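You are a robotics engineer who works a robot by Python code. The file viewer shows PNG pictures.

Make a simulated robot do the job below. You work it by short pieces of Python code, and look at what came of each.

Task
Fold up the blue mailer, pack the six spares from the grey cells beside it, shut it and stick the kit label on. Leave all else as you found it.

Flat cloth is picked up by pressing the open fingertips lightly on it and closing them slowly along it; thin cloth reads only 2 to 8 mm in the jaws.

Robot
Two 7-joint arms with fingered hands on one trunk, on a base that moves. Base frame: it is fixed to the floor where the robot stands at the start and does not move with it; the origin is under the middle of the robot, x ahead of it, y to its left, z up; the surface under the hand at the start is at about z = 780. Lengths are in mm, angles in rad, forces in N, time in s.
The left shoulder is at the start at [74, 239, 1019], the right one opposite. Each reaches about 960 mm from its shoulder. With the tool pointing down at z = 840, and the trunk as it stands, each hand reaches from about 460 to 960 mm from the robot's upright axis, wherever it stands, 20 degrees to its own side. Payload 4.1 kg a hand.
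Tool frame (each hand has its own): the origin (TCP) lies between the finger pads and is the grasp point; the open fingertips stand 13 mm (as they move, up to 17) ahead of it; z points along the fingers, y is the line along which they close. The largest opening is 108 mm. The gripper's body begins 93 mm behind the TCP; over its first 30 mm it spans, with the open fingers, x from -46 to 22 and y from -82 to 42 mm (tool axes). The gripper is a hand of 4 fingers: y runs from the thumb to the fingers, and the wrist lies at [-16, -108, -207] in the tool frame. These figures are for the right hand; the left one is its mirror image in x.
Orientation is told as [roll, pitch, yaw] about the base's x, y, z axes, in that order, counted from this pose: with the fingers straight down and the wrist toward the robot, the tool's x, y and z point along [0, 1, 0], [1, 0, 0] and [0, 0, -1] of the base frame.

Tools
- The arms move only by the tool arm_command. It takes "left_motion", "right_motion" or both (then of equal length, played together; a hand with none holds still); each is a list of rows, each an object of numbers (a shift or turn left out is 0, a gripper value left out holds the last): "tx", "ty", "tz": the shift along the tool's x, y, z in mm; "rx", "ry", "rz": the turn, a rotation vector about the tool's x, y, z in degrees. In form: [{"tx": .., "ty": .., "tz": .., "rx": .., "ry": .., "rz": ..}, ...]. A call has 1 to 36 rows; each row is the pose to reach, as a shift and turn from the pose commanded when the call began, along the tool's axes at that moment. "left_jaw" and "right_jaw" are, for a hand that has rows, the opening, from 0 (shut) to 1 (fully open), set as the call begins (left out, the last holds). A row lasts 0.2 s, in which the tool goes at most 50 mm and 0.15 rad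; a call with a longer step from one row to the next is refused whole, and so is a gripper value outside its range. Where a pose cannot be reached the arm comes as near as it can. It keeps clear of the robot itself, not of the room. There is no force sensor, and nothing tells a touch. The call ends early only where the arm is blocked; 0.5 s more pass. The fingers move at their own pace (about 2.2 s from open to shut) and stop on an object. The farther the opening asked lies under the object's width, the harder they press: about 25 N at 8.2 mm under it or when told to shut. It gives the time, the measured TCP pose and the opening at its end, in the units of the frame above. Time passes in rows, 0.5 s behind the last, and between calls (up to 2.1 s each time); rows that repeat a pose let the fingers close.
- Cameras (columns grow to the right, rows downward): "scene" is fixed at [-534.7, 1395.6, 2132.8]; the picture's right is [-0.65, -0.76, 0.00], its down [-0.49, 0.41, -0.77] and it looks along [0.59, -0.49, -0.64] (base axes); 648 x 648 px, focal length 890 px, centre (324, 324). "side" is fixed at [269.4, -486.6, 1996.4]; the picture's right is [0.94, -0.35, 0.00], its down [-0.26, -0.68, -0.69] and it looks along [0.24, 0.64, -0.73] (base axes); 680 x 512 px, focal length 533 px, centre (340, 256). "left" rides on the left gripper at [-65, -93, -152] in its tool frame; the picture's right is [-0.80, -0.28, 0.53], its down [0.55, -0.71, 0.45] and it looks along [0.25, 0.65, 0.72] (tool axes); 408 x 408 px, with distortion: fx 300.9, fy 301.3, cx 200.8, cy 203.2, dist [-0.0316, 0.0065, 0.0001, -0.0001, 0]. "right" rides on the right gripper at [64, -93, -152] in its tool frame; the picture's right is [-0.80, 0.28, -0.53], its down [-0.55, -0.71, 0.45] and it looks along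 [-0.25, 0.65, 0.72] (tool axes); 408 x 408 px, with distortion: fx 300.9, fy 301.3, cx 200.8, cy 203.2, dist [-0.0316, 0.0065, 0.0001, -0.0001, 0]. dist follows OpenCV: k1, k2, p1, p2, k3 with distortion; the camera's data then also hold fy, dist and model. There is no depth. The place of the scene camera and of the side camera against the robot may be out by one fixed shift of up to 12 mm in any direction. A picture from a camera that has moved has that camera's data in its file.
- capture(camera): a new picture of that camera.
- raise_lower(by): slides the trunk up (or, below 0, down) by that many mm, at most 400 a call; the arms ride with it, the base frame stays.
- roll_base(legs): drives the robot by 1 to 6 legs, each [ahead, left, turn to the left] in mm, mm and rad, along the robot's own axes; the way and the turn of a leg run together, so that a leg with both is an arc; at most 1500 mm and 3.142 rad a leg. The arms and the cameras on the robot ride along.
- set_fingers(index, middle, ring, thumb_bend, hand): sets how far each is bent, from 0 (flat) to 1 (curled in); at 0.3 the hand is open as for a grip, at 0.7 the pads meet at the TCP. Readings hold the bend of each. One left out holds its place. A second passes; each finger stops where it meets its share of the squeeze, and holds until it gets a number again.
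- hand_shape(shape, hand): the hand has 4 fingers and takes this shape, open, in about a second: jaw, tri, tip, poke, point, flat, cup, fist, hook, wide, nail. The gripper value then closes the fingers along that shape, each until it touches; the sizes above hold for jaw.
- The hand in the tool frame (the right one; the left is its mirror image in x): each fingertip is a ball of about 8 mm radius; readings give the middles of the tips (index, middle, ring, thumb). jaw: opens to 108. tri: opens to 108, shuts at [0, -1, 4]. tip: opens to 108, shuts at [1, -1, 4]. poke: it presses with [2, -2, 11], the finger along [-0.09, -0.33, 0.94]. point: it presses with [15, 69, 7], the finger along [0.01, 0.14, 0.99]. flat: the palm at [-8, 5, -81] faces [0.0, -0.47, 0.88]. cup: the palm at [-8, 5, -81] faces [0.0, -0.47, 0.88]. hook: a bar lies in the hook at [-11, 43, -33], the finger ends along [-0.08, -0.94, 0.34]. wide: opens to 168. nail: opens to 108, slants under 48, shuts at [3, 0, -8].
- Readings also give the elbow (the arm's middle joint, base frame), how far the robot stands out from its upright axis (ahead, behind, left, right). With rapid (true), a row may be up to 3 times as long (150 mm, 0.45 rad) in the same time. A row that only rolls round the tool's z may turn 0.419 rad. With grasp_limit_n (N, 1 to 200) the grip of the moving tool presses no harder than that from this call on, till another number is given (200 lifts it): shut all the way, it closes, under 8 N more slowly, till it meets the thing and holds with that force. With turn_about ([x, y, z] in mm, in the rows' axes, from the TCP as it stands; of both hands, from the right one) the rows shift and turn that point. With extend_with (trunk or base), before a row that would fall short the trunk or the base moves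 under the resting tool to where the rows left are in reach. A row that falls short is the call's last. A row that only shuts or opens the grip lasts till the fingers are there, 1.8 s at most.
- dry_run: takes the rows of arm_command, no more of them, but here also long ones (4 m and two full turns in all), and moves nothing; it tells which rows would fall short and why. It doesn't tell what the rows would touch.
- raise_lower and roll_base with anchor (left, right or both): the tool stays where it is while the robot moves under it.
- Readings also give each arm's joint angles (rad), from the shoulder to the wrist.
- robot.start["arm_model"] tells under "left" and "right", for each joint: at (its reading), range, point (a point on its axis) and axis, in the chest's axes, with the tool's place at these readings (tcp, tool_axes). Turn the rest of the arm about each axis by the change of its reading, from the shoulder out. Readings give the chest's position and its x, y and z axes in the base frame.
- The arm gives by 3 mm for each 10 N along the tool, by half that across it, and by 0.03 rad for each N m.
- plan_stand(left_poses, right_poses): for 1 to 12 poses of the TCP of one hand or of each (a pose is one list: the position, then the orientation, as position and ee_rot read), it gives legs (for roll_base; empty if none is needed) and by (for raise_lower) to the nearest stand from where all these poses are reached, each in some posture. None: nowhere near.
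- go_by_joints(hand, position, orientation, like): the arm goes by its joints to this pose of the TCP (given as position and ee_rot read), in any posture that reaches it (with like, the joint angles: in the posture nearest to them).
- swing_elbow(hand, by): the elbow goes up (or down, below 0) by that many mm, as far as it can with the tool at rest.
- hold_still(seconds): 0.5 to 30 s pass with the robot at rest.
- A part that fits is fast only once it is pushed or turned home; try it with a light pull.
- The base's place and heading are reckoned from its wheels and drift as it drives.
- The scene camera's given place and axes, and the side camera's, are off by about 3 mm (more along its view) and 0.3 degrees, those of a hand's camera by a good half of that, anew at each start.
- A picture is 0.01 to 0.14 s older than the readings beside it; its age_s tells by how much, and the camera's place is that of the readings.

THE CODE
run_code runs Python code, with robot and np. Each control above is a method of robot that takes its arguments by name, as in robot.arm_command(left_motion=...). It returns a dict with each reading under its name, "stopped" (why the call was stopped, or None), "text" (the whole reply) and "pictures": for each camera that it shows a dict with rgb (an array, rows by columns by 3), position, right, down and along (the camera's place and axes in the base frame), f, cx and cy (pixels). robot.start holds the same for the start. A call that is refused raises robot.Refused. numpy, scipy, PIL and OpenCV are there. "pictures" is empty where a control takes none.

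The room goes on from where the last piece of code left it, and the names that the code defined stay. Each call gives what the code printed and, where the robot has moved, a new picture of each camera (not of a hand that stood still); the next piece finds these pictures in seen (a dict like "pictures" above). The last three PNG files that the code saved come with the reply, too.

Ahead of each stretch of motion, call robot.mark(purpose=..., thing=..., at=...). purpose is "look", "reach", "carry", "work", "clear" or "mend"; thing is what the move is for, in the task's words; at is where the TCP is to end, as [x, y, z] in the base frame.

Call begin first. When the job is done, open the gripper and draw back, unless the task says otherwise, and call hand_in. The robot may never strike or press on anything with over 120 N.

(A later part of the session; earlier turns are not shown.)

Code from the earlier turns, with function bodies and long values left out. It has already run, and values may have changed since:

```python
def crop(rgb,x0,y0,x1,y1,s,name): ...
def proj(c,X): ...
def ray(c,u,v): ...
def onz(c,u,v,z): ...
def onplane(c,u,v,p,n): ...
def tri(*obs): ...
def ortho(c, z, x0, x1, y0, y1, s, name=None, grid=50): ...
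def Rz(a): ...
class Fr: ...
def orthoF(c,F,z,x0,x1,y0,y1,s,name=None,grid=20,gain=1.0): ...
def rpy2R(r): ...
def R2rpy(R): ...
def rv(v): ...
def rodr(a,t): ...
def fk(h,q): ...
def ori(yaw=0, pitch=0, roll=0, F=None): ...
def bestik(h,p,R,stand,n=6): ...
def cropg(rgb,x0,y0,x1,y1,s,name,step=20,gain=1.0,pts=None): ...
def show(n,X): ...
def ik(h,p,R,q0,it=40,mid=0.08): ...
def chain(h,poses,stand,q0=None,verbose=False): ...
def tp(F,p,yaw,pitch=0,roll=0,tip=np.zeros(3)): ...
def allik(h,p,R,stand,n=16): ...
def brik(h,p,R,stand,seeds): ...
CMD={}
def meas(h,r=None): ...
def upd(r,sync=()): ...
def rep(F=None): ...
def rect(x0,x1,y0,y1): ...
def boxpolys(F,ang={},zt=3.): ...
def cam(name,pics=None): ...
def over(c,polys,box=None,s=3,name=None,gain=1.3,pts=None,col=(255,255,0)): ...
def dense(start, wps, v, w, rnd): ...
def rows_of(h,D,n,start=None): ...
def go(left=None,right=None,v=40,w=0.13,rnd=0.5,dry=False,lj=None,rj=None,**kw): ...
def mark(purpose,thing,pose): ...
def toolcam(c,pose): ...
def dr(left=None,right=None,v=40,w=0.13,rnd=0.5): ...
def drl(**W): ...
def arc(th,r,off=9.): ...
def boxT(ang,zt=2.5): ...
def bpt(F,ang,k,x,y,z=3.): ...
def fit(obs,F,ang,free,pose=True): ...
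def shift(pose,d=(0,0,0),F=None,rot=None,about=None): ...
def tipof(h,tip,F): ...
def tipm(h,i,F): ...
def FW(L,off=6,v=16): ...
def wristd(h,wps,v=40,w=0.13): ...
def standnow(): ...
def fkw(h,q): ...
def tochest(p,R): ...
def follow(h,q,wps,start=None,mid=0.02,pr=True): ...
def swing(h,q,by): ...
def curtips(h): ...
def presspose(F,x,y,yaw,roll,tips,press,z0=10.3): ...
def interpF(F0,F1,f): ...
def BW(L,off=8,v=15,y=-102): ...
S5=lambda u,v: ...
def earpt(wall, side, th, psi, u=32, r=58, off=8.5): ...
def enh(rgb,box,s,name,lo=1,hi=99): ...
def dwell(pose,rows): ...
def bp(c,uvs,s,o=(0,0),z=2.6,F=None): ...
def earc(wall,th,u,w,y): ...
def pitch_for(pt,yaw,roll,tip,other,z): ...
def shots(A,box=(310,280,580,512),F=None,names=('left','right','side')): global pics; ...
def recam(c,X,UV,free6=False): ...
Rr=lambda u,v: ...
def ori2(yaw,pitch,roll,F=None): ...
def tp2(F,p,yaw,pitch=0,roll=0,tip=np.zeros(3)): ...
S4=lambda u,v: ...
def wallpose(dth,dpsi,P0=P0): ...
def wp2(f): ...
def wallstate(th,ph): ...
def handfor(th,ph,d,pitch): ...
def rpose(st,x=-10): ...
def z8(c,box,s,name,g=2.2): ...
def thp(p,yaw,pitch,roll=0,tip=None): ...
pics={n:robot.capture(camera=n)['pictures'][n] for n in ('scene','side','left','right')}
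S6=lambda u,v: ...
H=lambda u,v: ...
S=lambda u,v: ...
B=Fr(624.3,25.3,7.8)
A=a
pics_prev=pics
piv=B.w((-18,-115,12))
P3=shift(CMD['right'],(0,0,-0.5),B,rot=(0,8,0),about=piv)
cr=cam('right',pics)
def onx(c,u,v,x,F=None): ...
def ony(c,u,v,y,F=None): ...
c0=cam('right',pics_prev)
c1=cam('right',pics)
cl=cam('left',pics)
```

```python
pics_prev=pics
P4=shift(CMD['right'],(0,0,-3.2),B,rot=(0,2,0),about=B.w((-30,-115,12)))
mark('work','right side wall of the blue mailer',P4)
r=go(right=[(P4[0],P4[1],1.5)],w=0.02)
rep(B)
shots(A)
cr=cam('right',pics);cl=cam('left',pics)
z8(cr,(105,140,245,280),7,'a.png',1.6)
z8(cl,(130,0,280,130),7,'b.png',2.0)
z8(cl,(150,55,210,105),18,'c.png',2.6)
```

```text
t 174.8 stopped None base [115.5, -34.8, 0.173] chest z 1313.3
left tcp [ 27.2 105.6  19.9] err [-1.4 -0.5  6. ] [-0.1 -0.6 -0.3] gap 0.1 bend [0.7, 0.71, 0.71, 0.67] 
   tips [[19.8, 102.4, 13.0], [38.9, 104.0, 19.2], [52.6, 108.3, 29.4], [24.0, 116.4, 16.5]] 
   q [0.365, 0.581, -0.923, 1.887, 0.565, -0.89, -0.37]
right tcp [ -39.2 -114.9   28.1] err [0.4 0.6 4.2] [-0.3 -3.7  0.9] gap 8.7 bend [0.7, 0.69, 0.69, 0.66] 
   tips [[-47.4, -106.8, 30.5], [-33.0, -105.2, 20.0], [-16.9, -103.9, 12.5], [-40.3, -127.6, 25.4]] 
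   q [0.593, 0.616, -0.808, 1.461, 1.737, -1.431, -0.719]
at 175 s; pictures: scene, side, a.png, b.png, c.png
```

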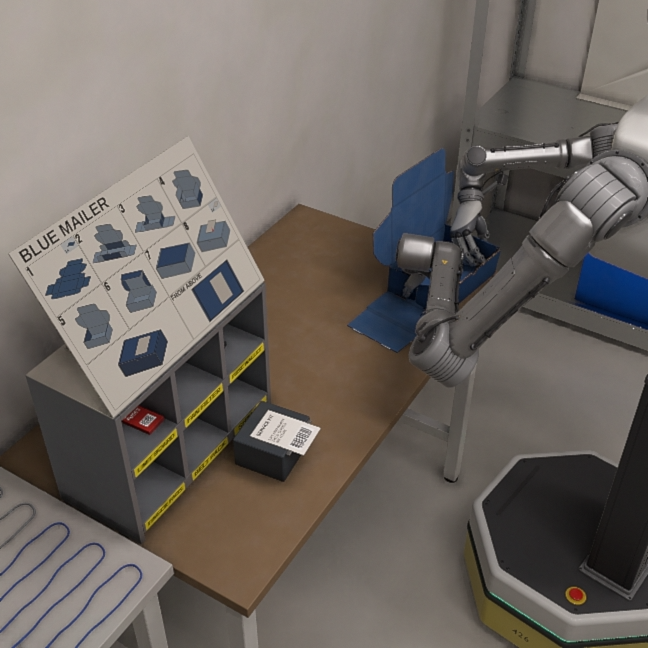

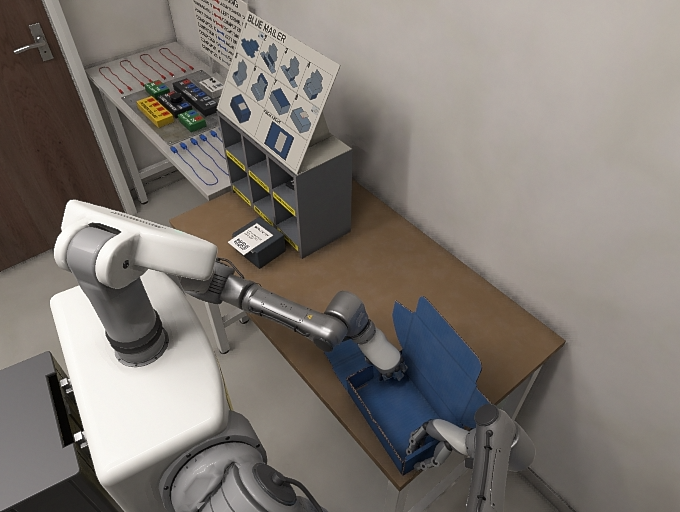

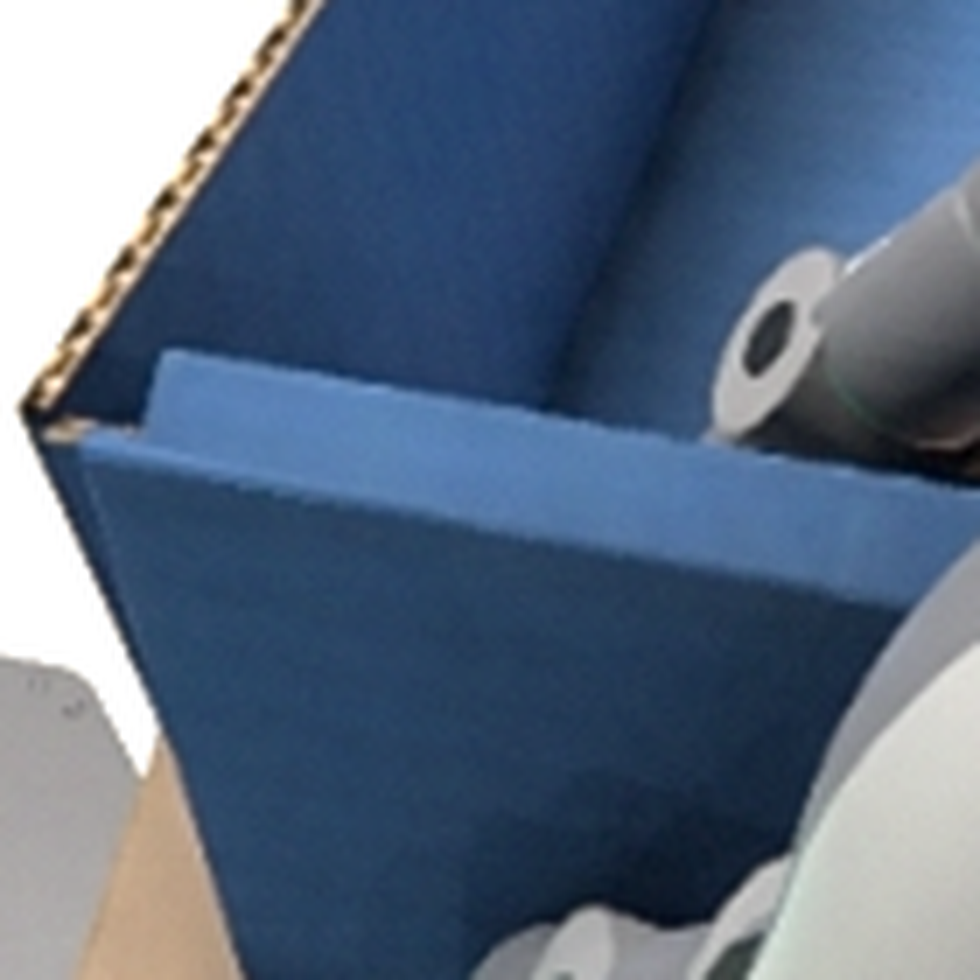

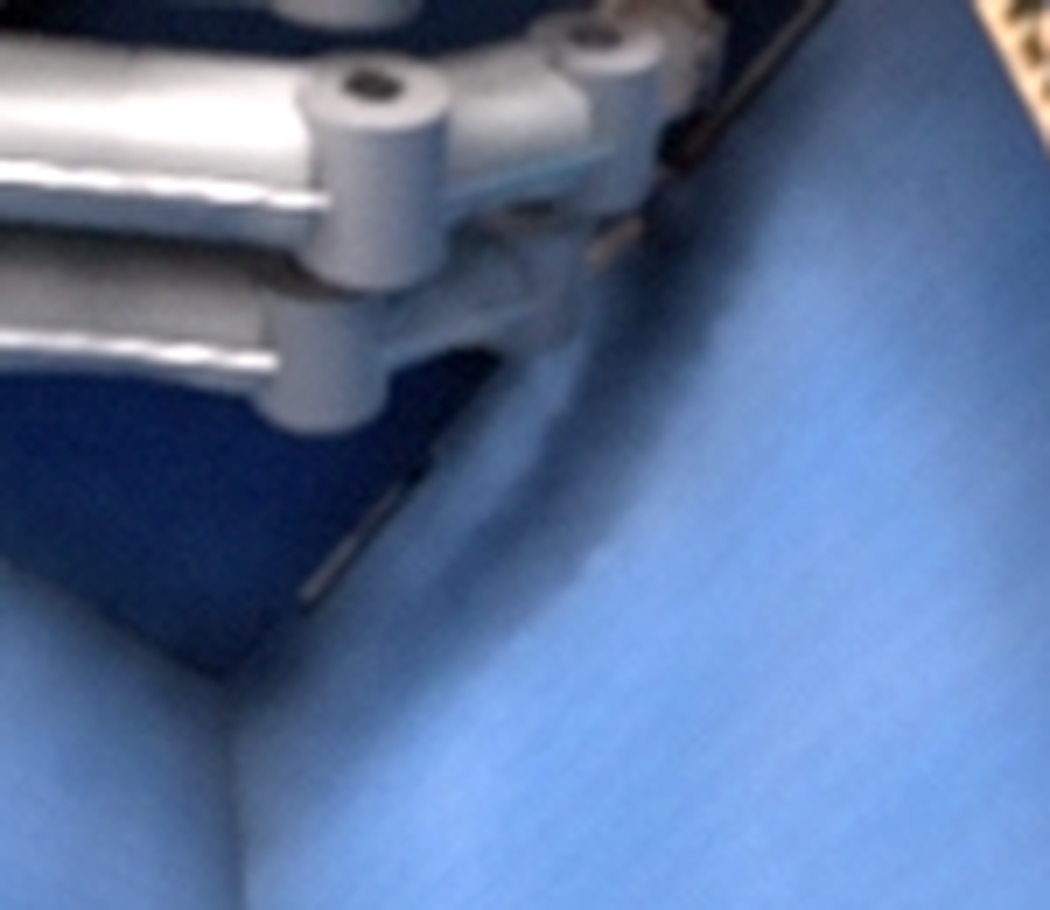

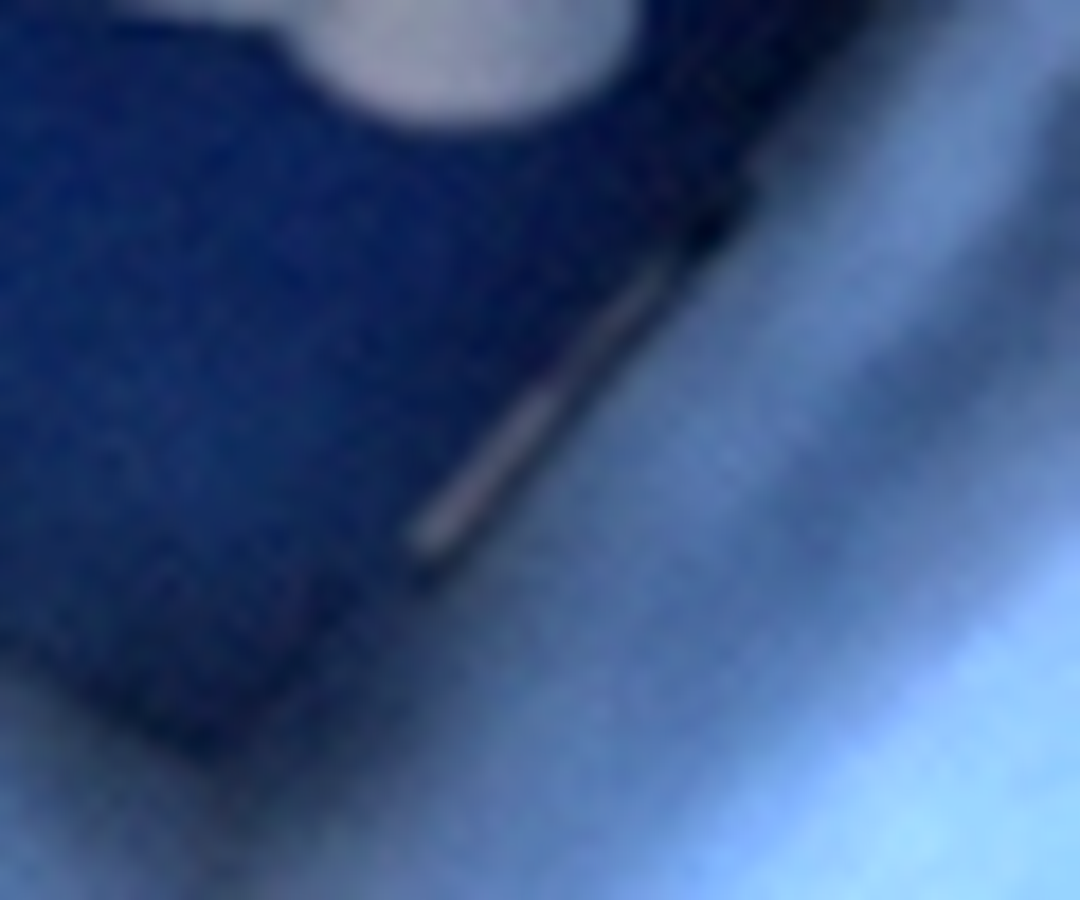

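```python
c1=cam('right',pics)
z8(c1,(102,180,152,220),22,'a.png',1.5)
# average several frames of the left camera for a cleaner look
fr=[robot.capture(camera='left')['pictures']['left']['rgb'].astype(float) for _ in range(8)]
av=np.mean(fr,0)
from PIL import Image
def zz(img,box,s,name,gain=1,gam=1):
    im=np.clip((np.clip(img*gain,0,255)/255)**gam*255,0,255).astype(np.uint8)
    Image.fromarray(im).crop(box).resize((int((box[2]-box[0])*s),int((box[3]-box[1])*s)),Image.BICUBIC).save(name)
zz(av,(150,55,210,105),18,'b.png',2.6,0.8)
zz(av,(205,0,265,50),18,'c.png',2.6,0.8)
for x in (-76,-74): print([onx(c1,105+u/7,140+v/7,x).round(1).tolist() for (u,v) in [(140,430),(163,350)]])
```

```text
[[-76.0, -116.8, 75.8], [-76.0, -111.5, 79.1]]
[[-74.0, -119.4, 78.9], [-74.0, -114.3, 82.1]]
at 175 s; pictures: a.png, b.png, c.png
```

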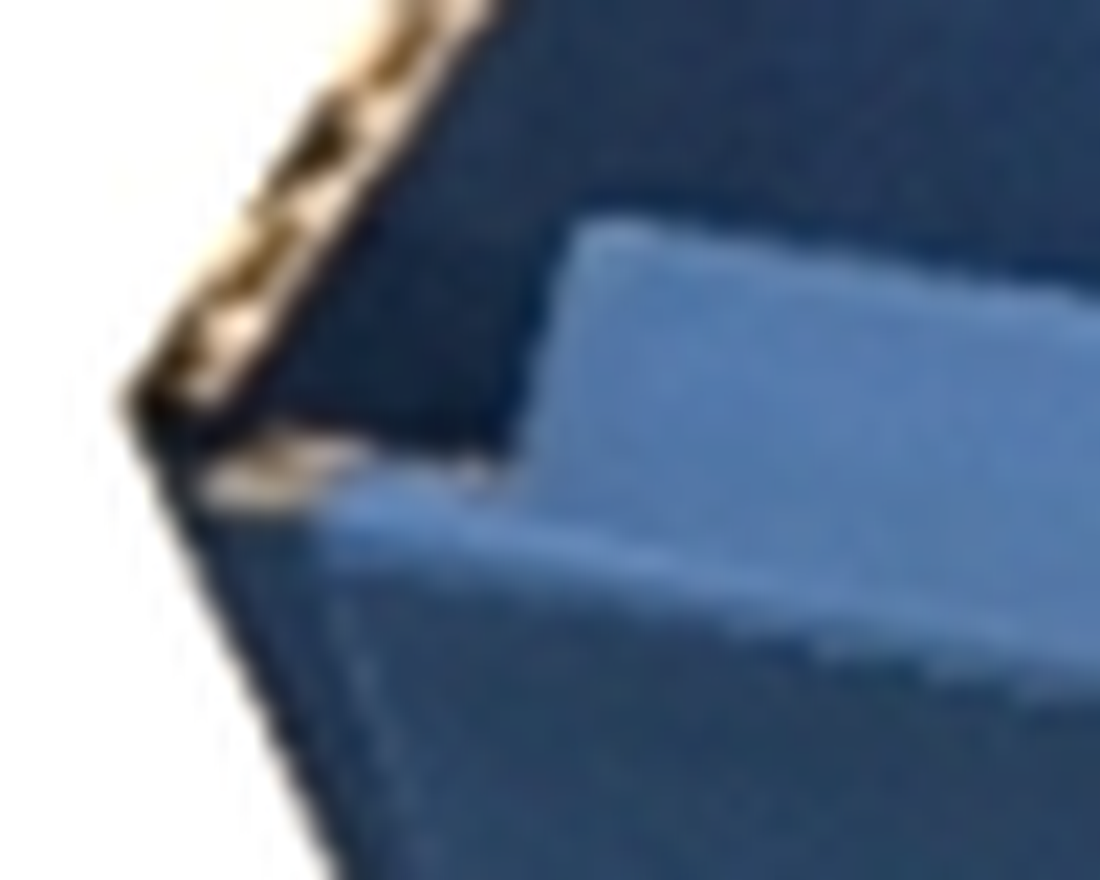

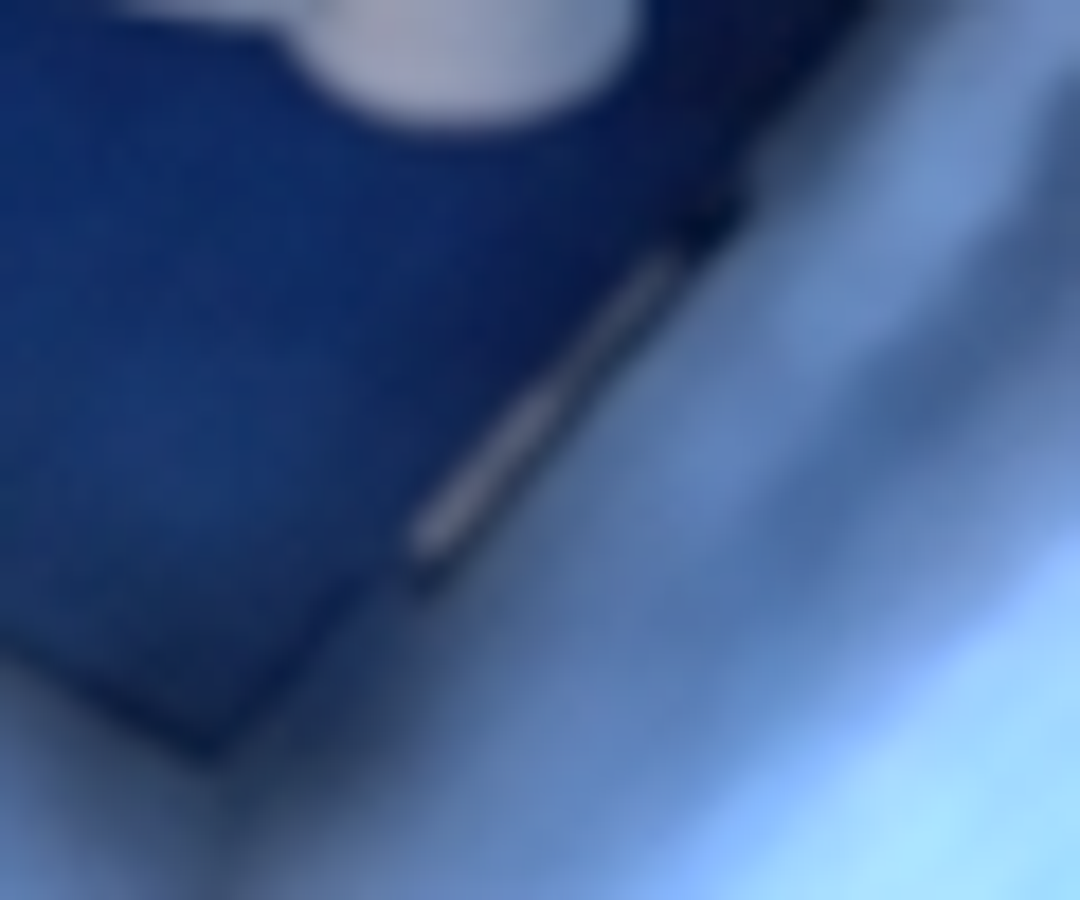

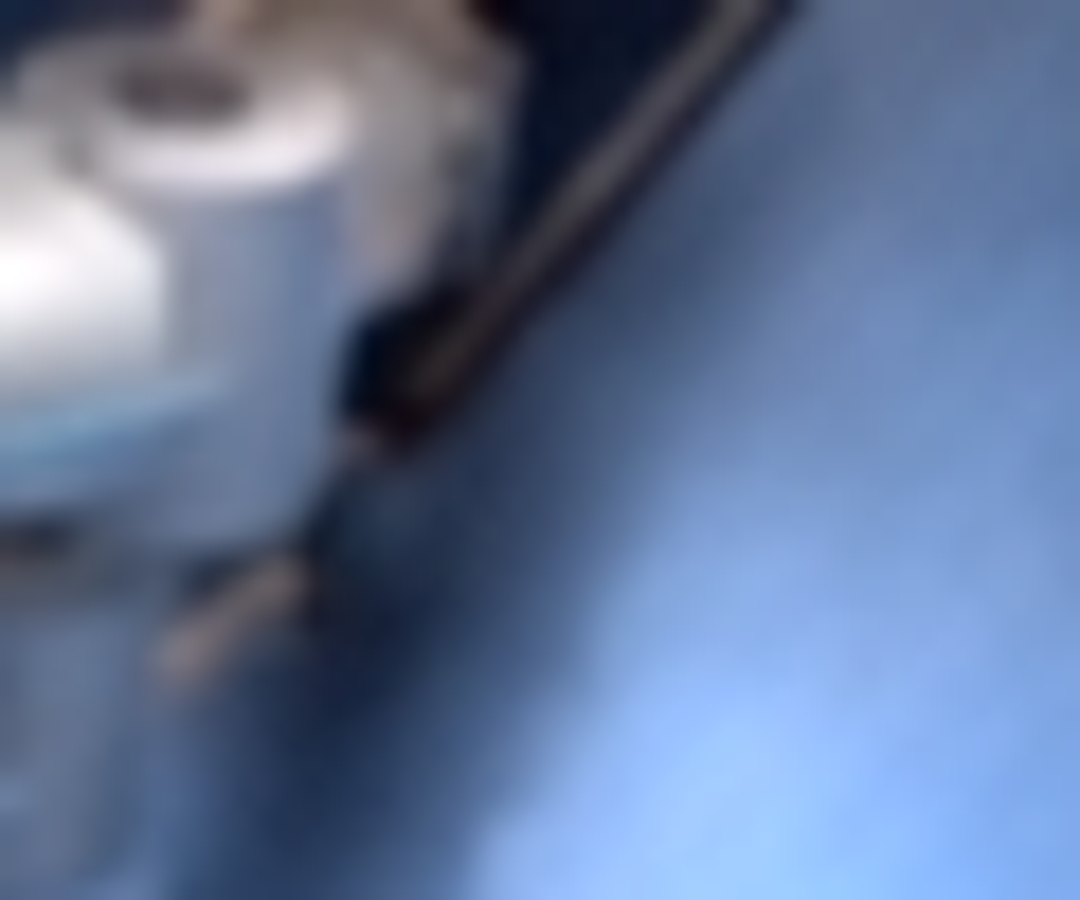

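```python
pics_prev=pics
mark('work','right side wall of the blue mailer',CMD['right'])
r=go(right=[dwell(CMD['right'],2)],rj=0.2)
rep(B)
shots(A)
cr=cam('right',pics);cl=cam('left',pics)
z8(cr,(105,140,245,280),7,'a.png',1.6)
z8(cl,(130,0,280,130),7,'b.png',2.0)
z8(cl,(150,55,210,105),18,'c.png',2.6)
```

```text
t 177.1 stopped None base [115.6, -34.8, 0.173] chest z 1312.6
left tcp [ 27.1 105.8  19.9] err [-1.5 -0.2  6. ] [-0.2 -0.7 -0.3] gap 0.1 bend [0.7, 0.71, 0.71, 0.67] 
   tips [[19.7, 102.6, 13.0], [38.8, 104.2, 19.2], [52.5, 108.6, 29.4], [24.0, 116.6, 16.5]] 
   q [0.365, 0.581, -0.923, 1.888, 0.565, -0.89, -0.368]
right tcp [ -37.2 -113.8   28.5] err [2.4 1.7 4.6] [-0.1 -2.8  0.6] gap 22.1 bend [0.63, 0.63, 0.62, 0.62] 
   tips [[-46.0, -96.3, 29.7], [-31.2, -95.9, 20.5], [-15.4, -94.2, 12.0], [-38.8, -134.0, 24.7]] 
   q [0.597, 0.611, -0.805, 1.447, 1.749, -1.438, -0.716]
at 177 s; pictures: scene, right, side, a.png, b.png, c.png
```

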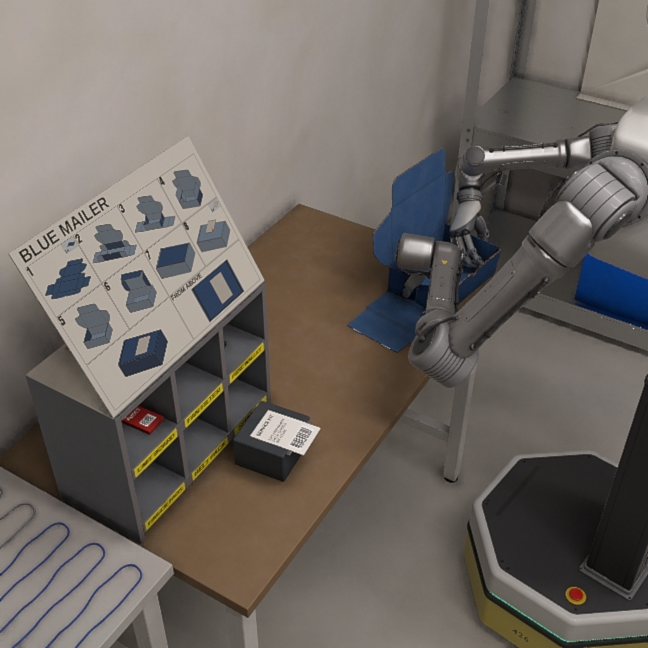

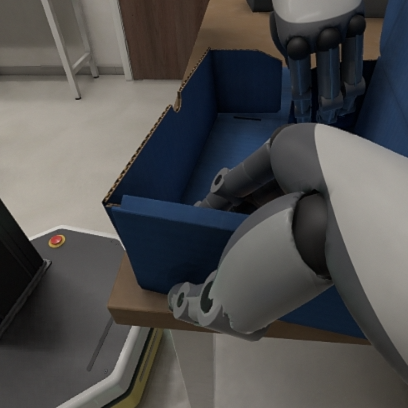

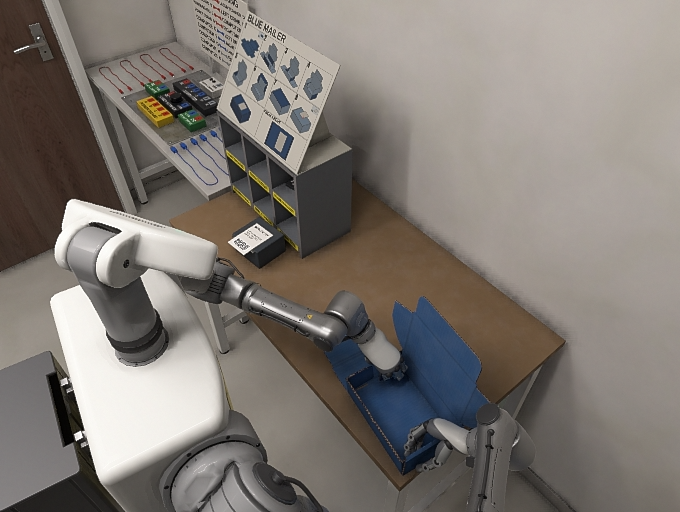

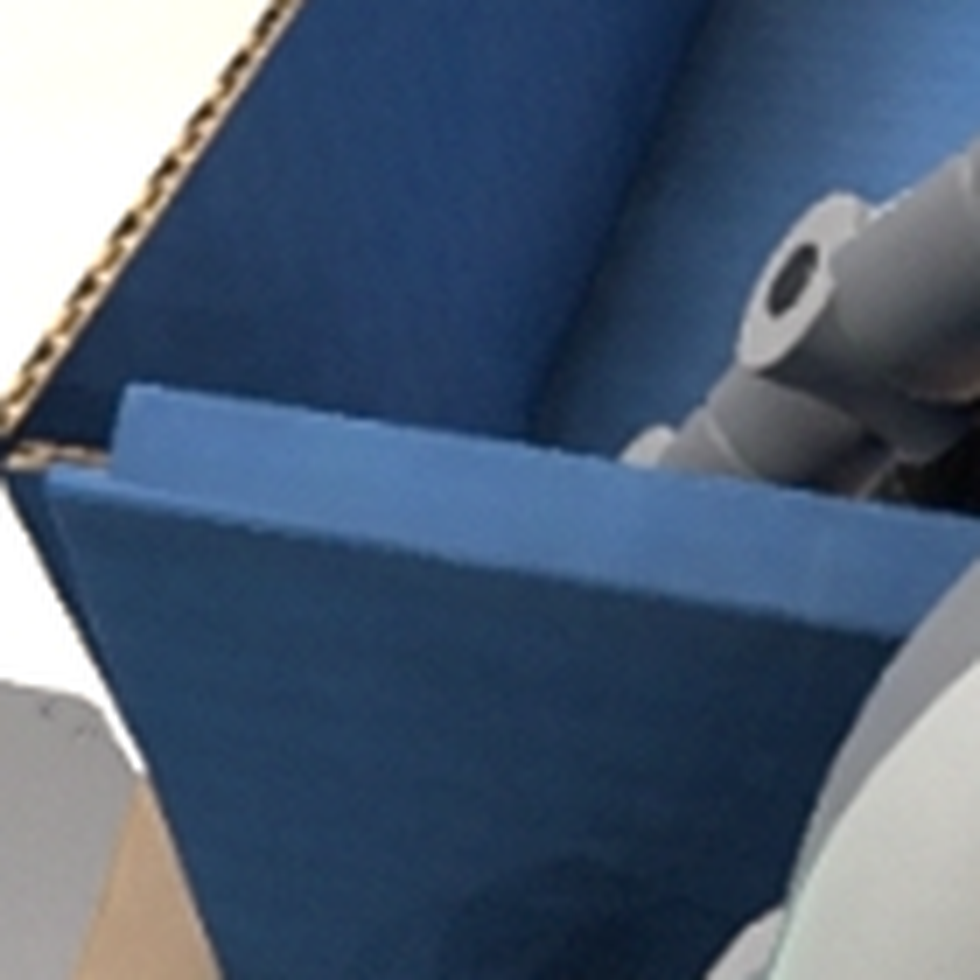

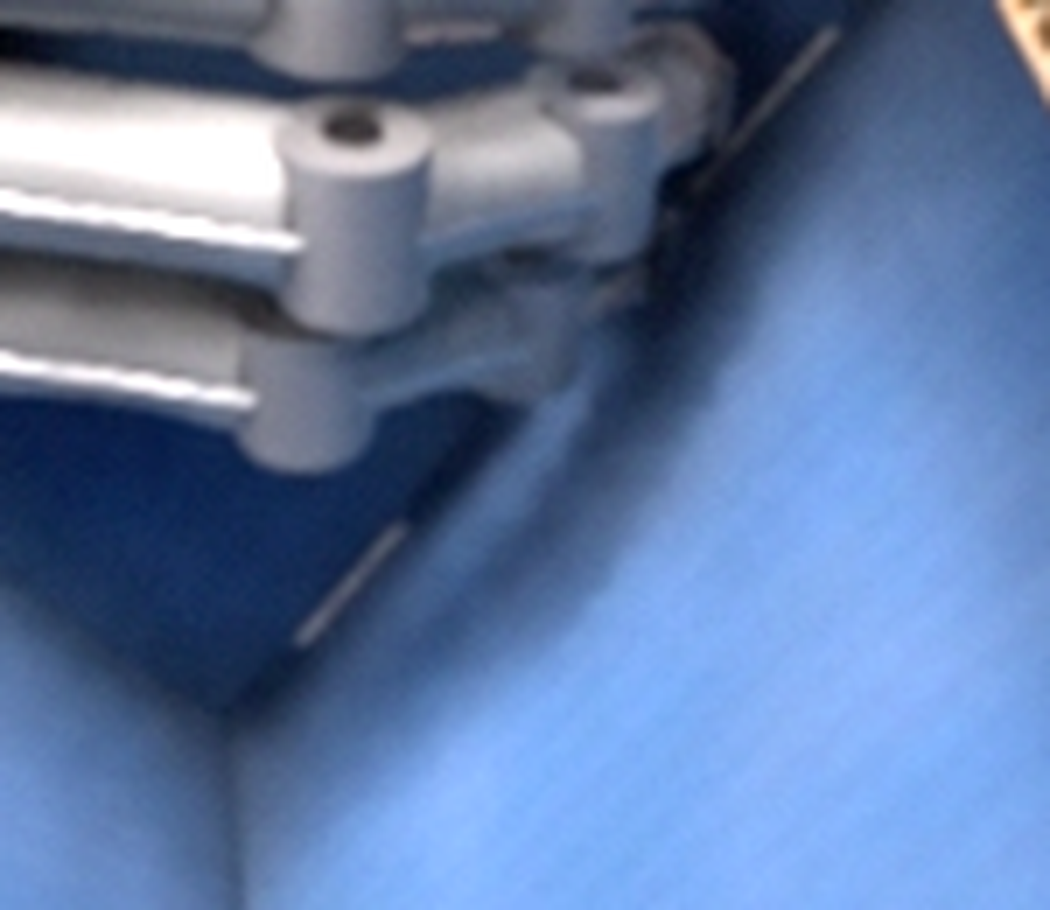

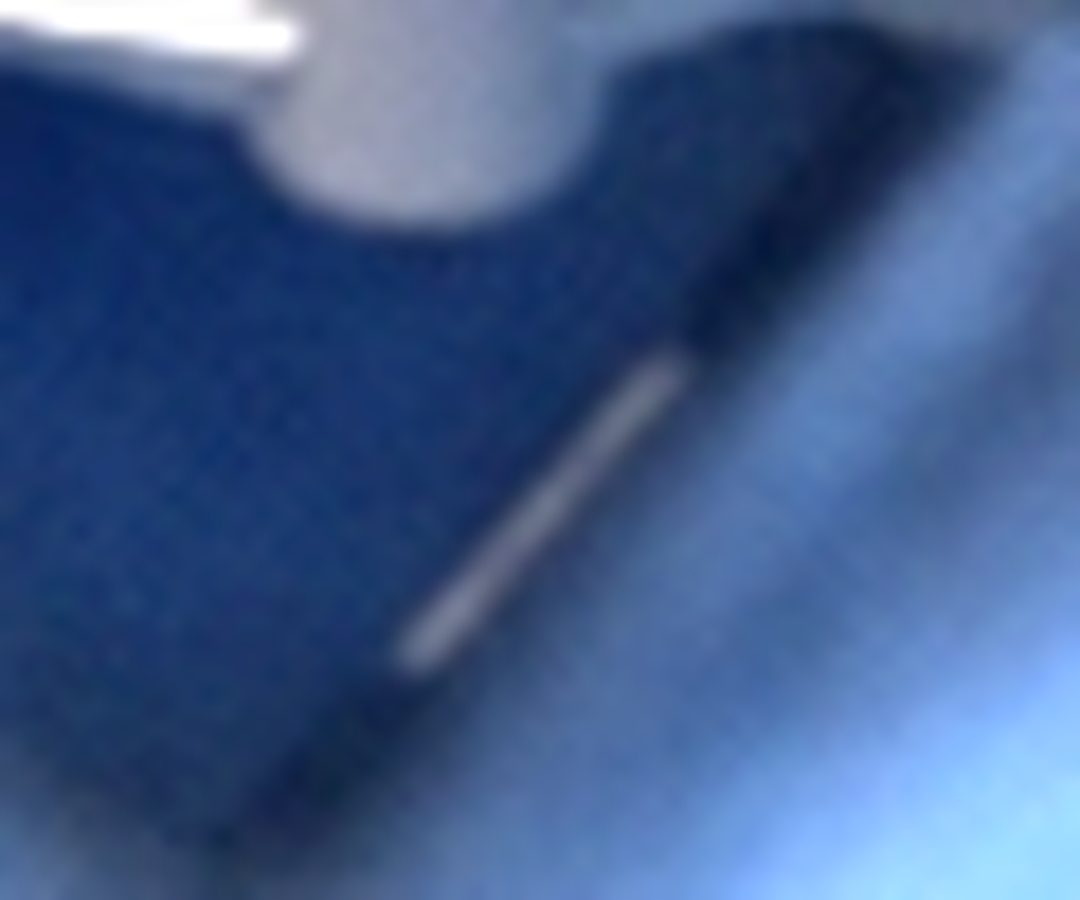

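```python
def avg(name,n=6):
    ps=[robot.capture(camera=name)['pictures'][name] for _ in range(n)]
    return np.mean([p['rgb'].astype(float) for p in ps],0)
ar=avg('right'); al=avg('left')
zz(ar,(195,35,295,125),11,'a.png',1.8,0.85)
zz(al,(170,110,380,290),5,'b.png',1.4,0.85)
zz(ar,(95,180,145,220),22,'c.png',1.5,0.85)
print(B.l(cam('left',pics)['position']),B.l(cam('right',pics)['position']))
```

```text
[-100.98078157  167.65584318  144.9       ] [  -1.95637585 -210.28003375  185.8       ]
at 177 s; pictures: a.png, b.png, c.png
```

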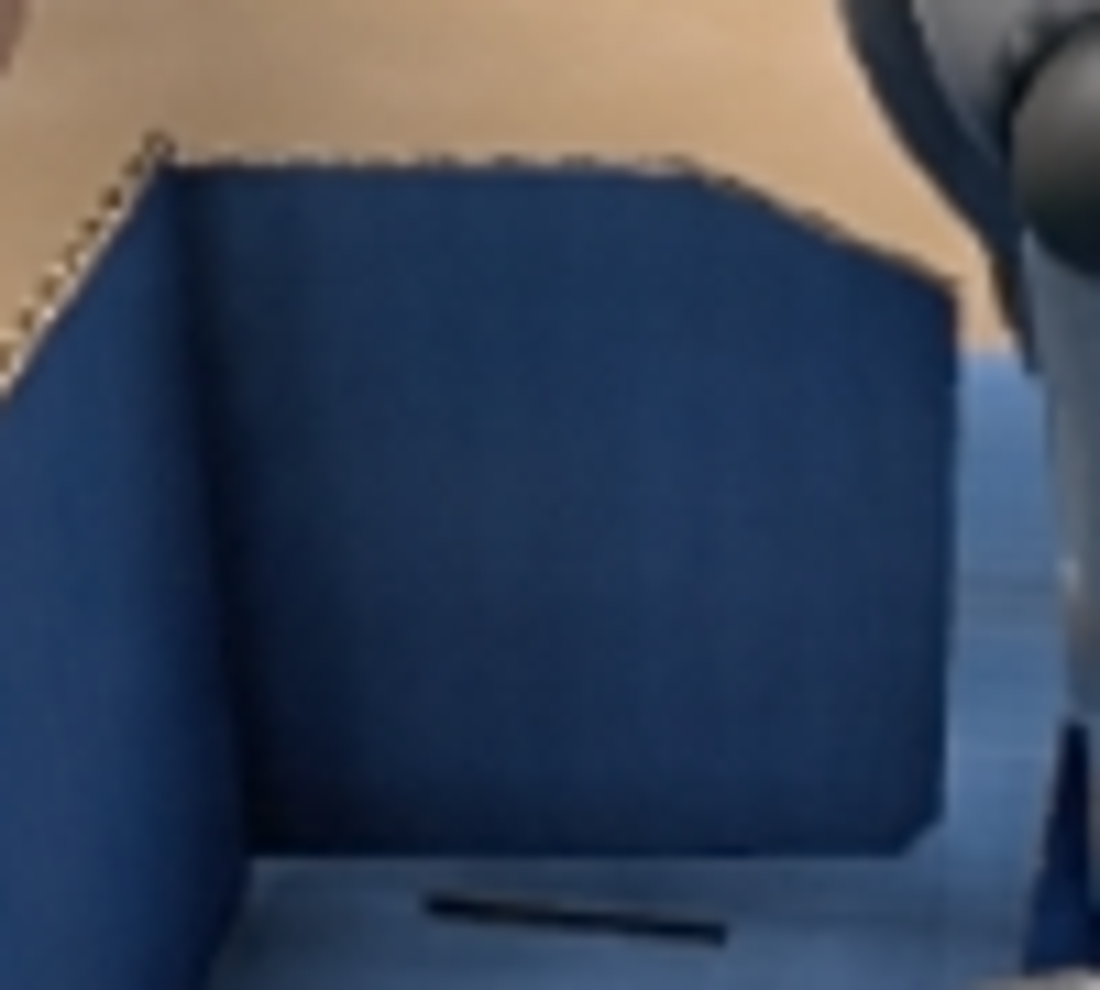

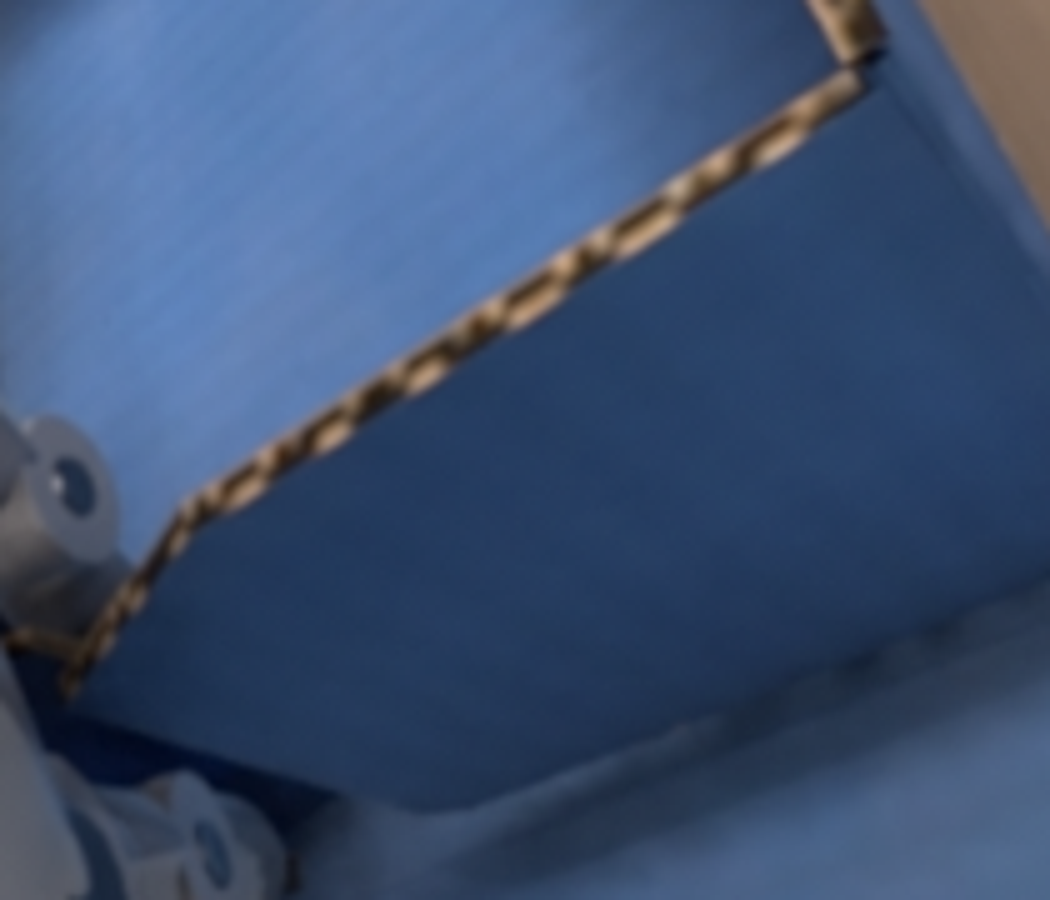

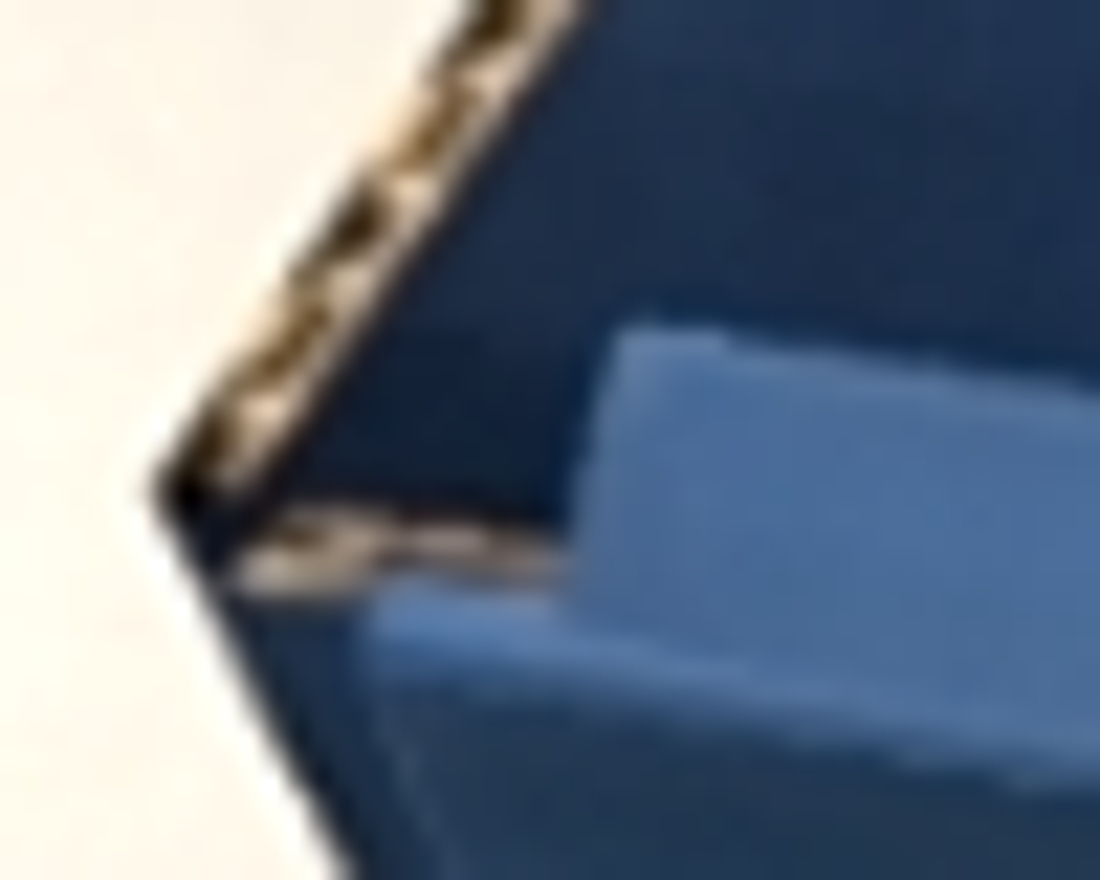

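```python
pl,Rl=CMD['left']; print((B.R.T@Rl).round(2))
Pr=shift(meas('right'),(-1,-1.2,-0.8),B)
mark('mend','right side wall of the blue mailer',Pr)
r=go(right=[(Pr[0],Pr[1],2.5),dwell(Pr,3)],rj=0,grasp_limit_n=15,rnd=0)
rep(B)
Rn=Rz(np.radians(-15))@Rl
L1=(B.w((24,110,27)),Rz(np.radians(-4))@Rl)
L2=(B.w((-36,119,31)),Rn)
L3=shift(L2,(0,-1.5,-3.5),B,rot=(0,7,0),about=B.w((-79,119,1.3)))
print((B.R.T@Rn).round(2),B.l(L3[0]))
go(left=[L1,L2,L3],dry=True)
shots(A)
z8(cam('left',pics),(130,0,280,130),7,'b.png',2.0)
```

```text
[[ 0.92  0.27  0.28]
 [ 0.26 -0.96  0.07]
 [ 0.29  0.01 -0.96]]
t 178.6 stopped None base [115.6, -34.8, 0.173] chest z 1313.6
left tcp [ 26.8 105.9  21.1] err [-1.8 -0.1  7.2] [-0.1 -0.6 -0.1] gap 0.1 bend [0.7, 0.71, 0.71, 0.67] 
   tips [[19.4, 102.7, 14.2], [38.0, 105.8, 19.4], [51.9, 108.7, 29.9], [23.7, 116.7, 17.7]] 
   q [0.363, 0.583, -0.923, 1.892, 0.562, -0.892, -0.367]
right tcp [ -39.4 -116.6   29.1] err [-1.2 -1.6  1.4] [-0.5 -0.7  1. ] gap 10.7 bend [0.7, 0.69, 0.66, 0.66] 
   tips [[-48.2, -107.8, 31.7], [-33.2, -106.2, 21.4], [-16.2, -101.2, 13.8], [-41.3, -128.3, 27.6]] 
   q [0.597, 0.618, -0.81, 1.466, 1.735, -1.442, -0.712]
[[ 0.96  0.01  0.29]
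 [ 0.02 -1.   -0.  ]
 [ 0.29  0.01 -0.96]] [-32.70099598 117.5         22.03823894]
rows 6 every row is in reach
left fingertips at the last pose, as now bent (base frame): [[566.0, 135.0, 796.0], [585.0, 136.0, 799.0], [601.0, 137.0, 807.0], [572.0, 148.0, 798.0]]
at 179 s; pictures: scene, right, side, a.png, c.png, b.png
```

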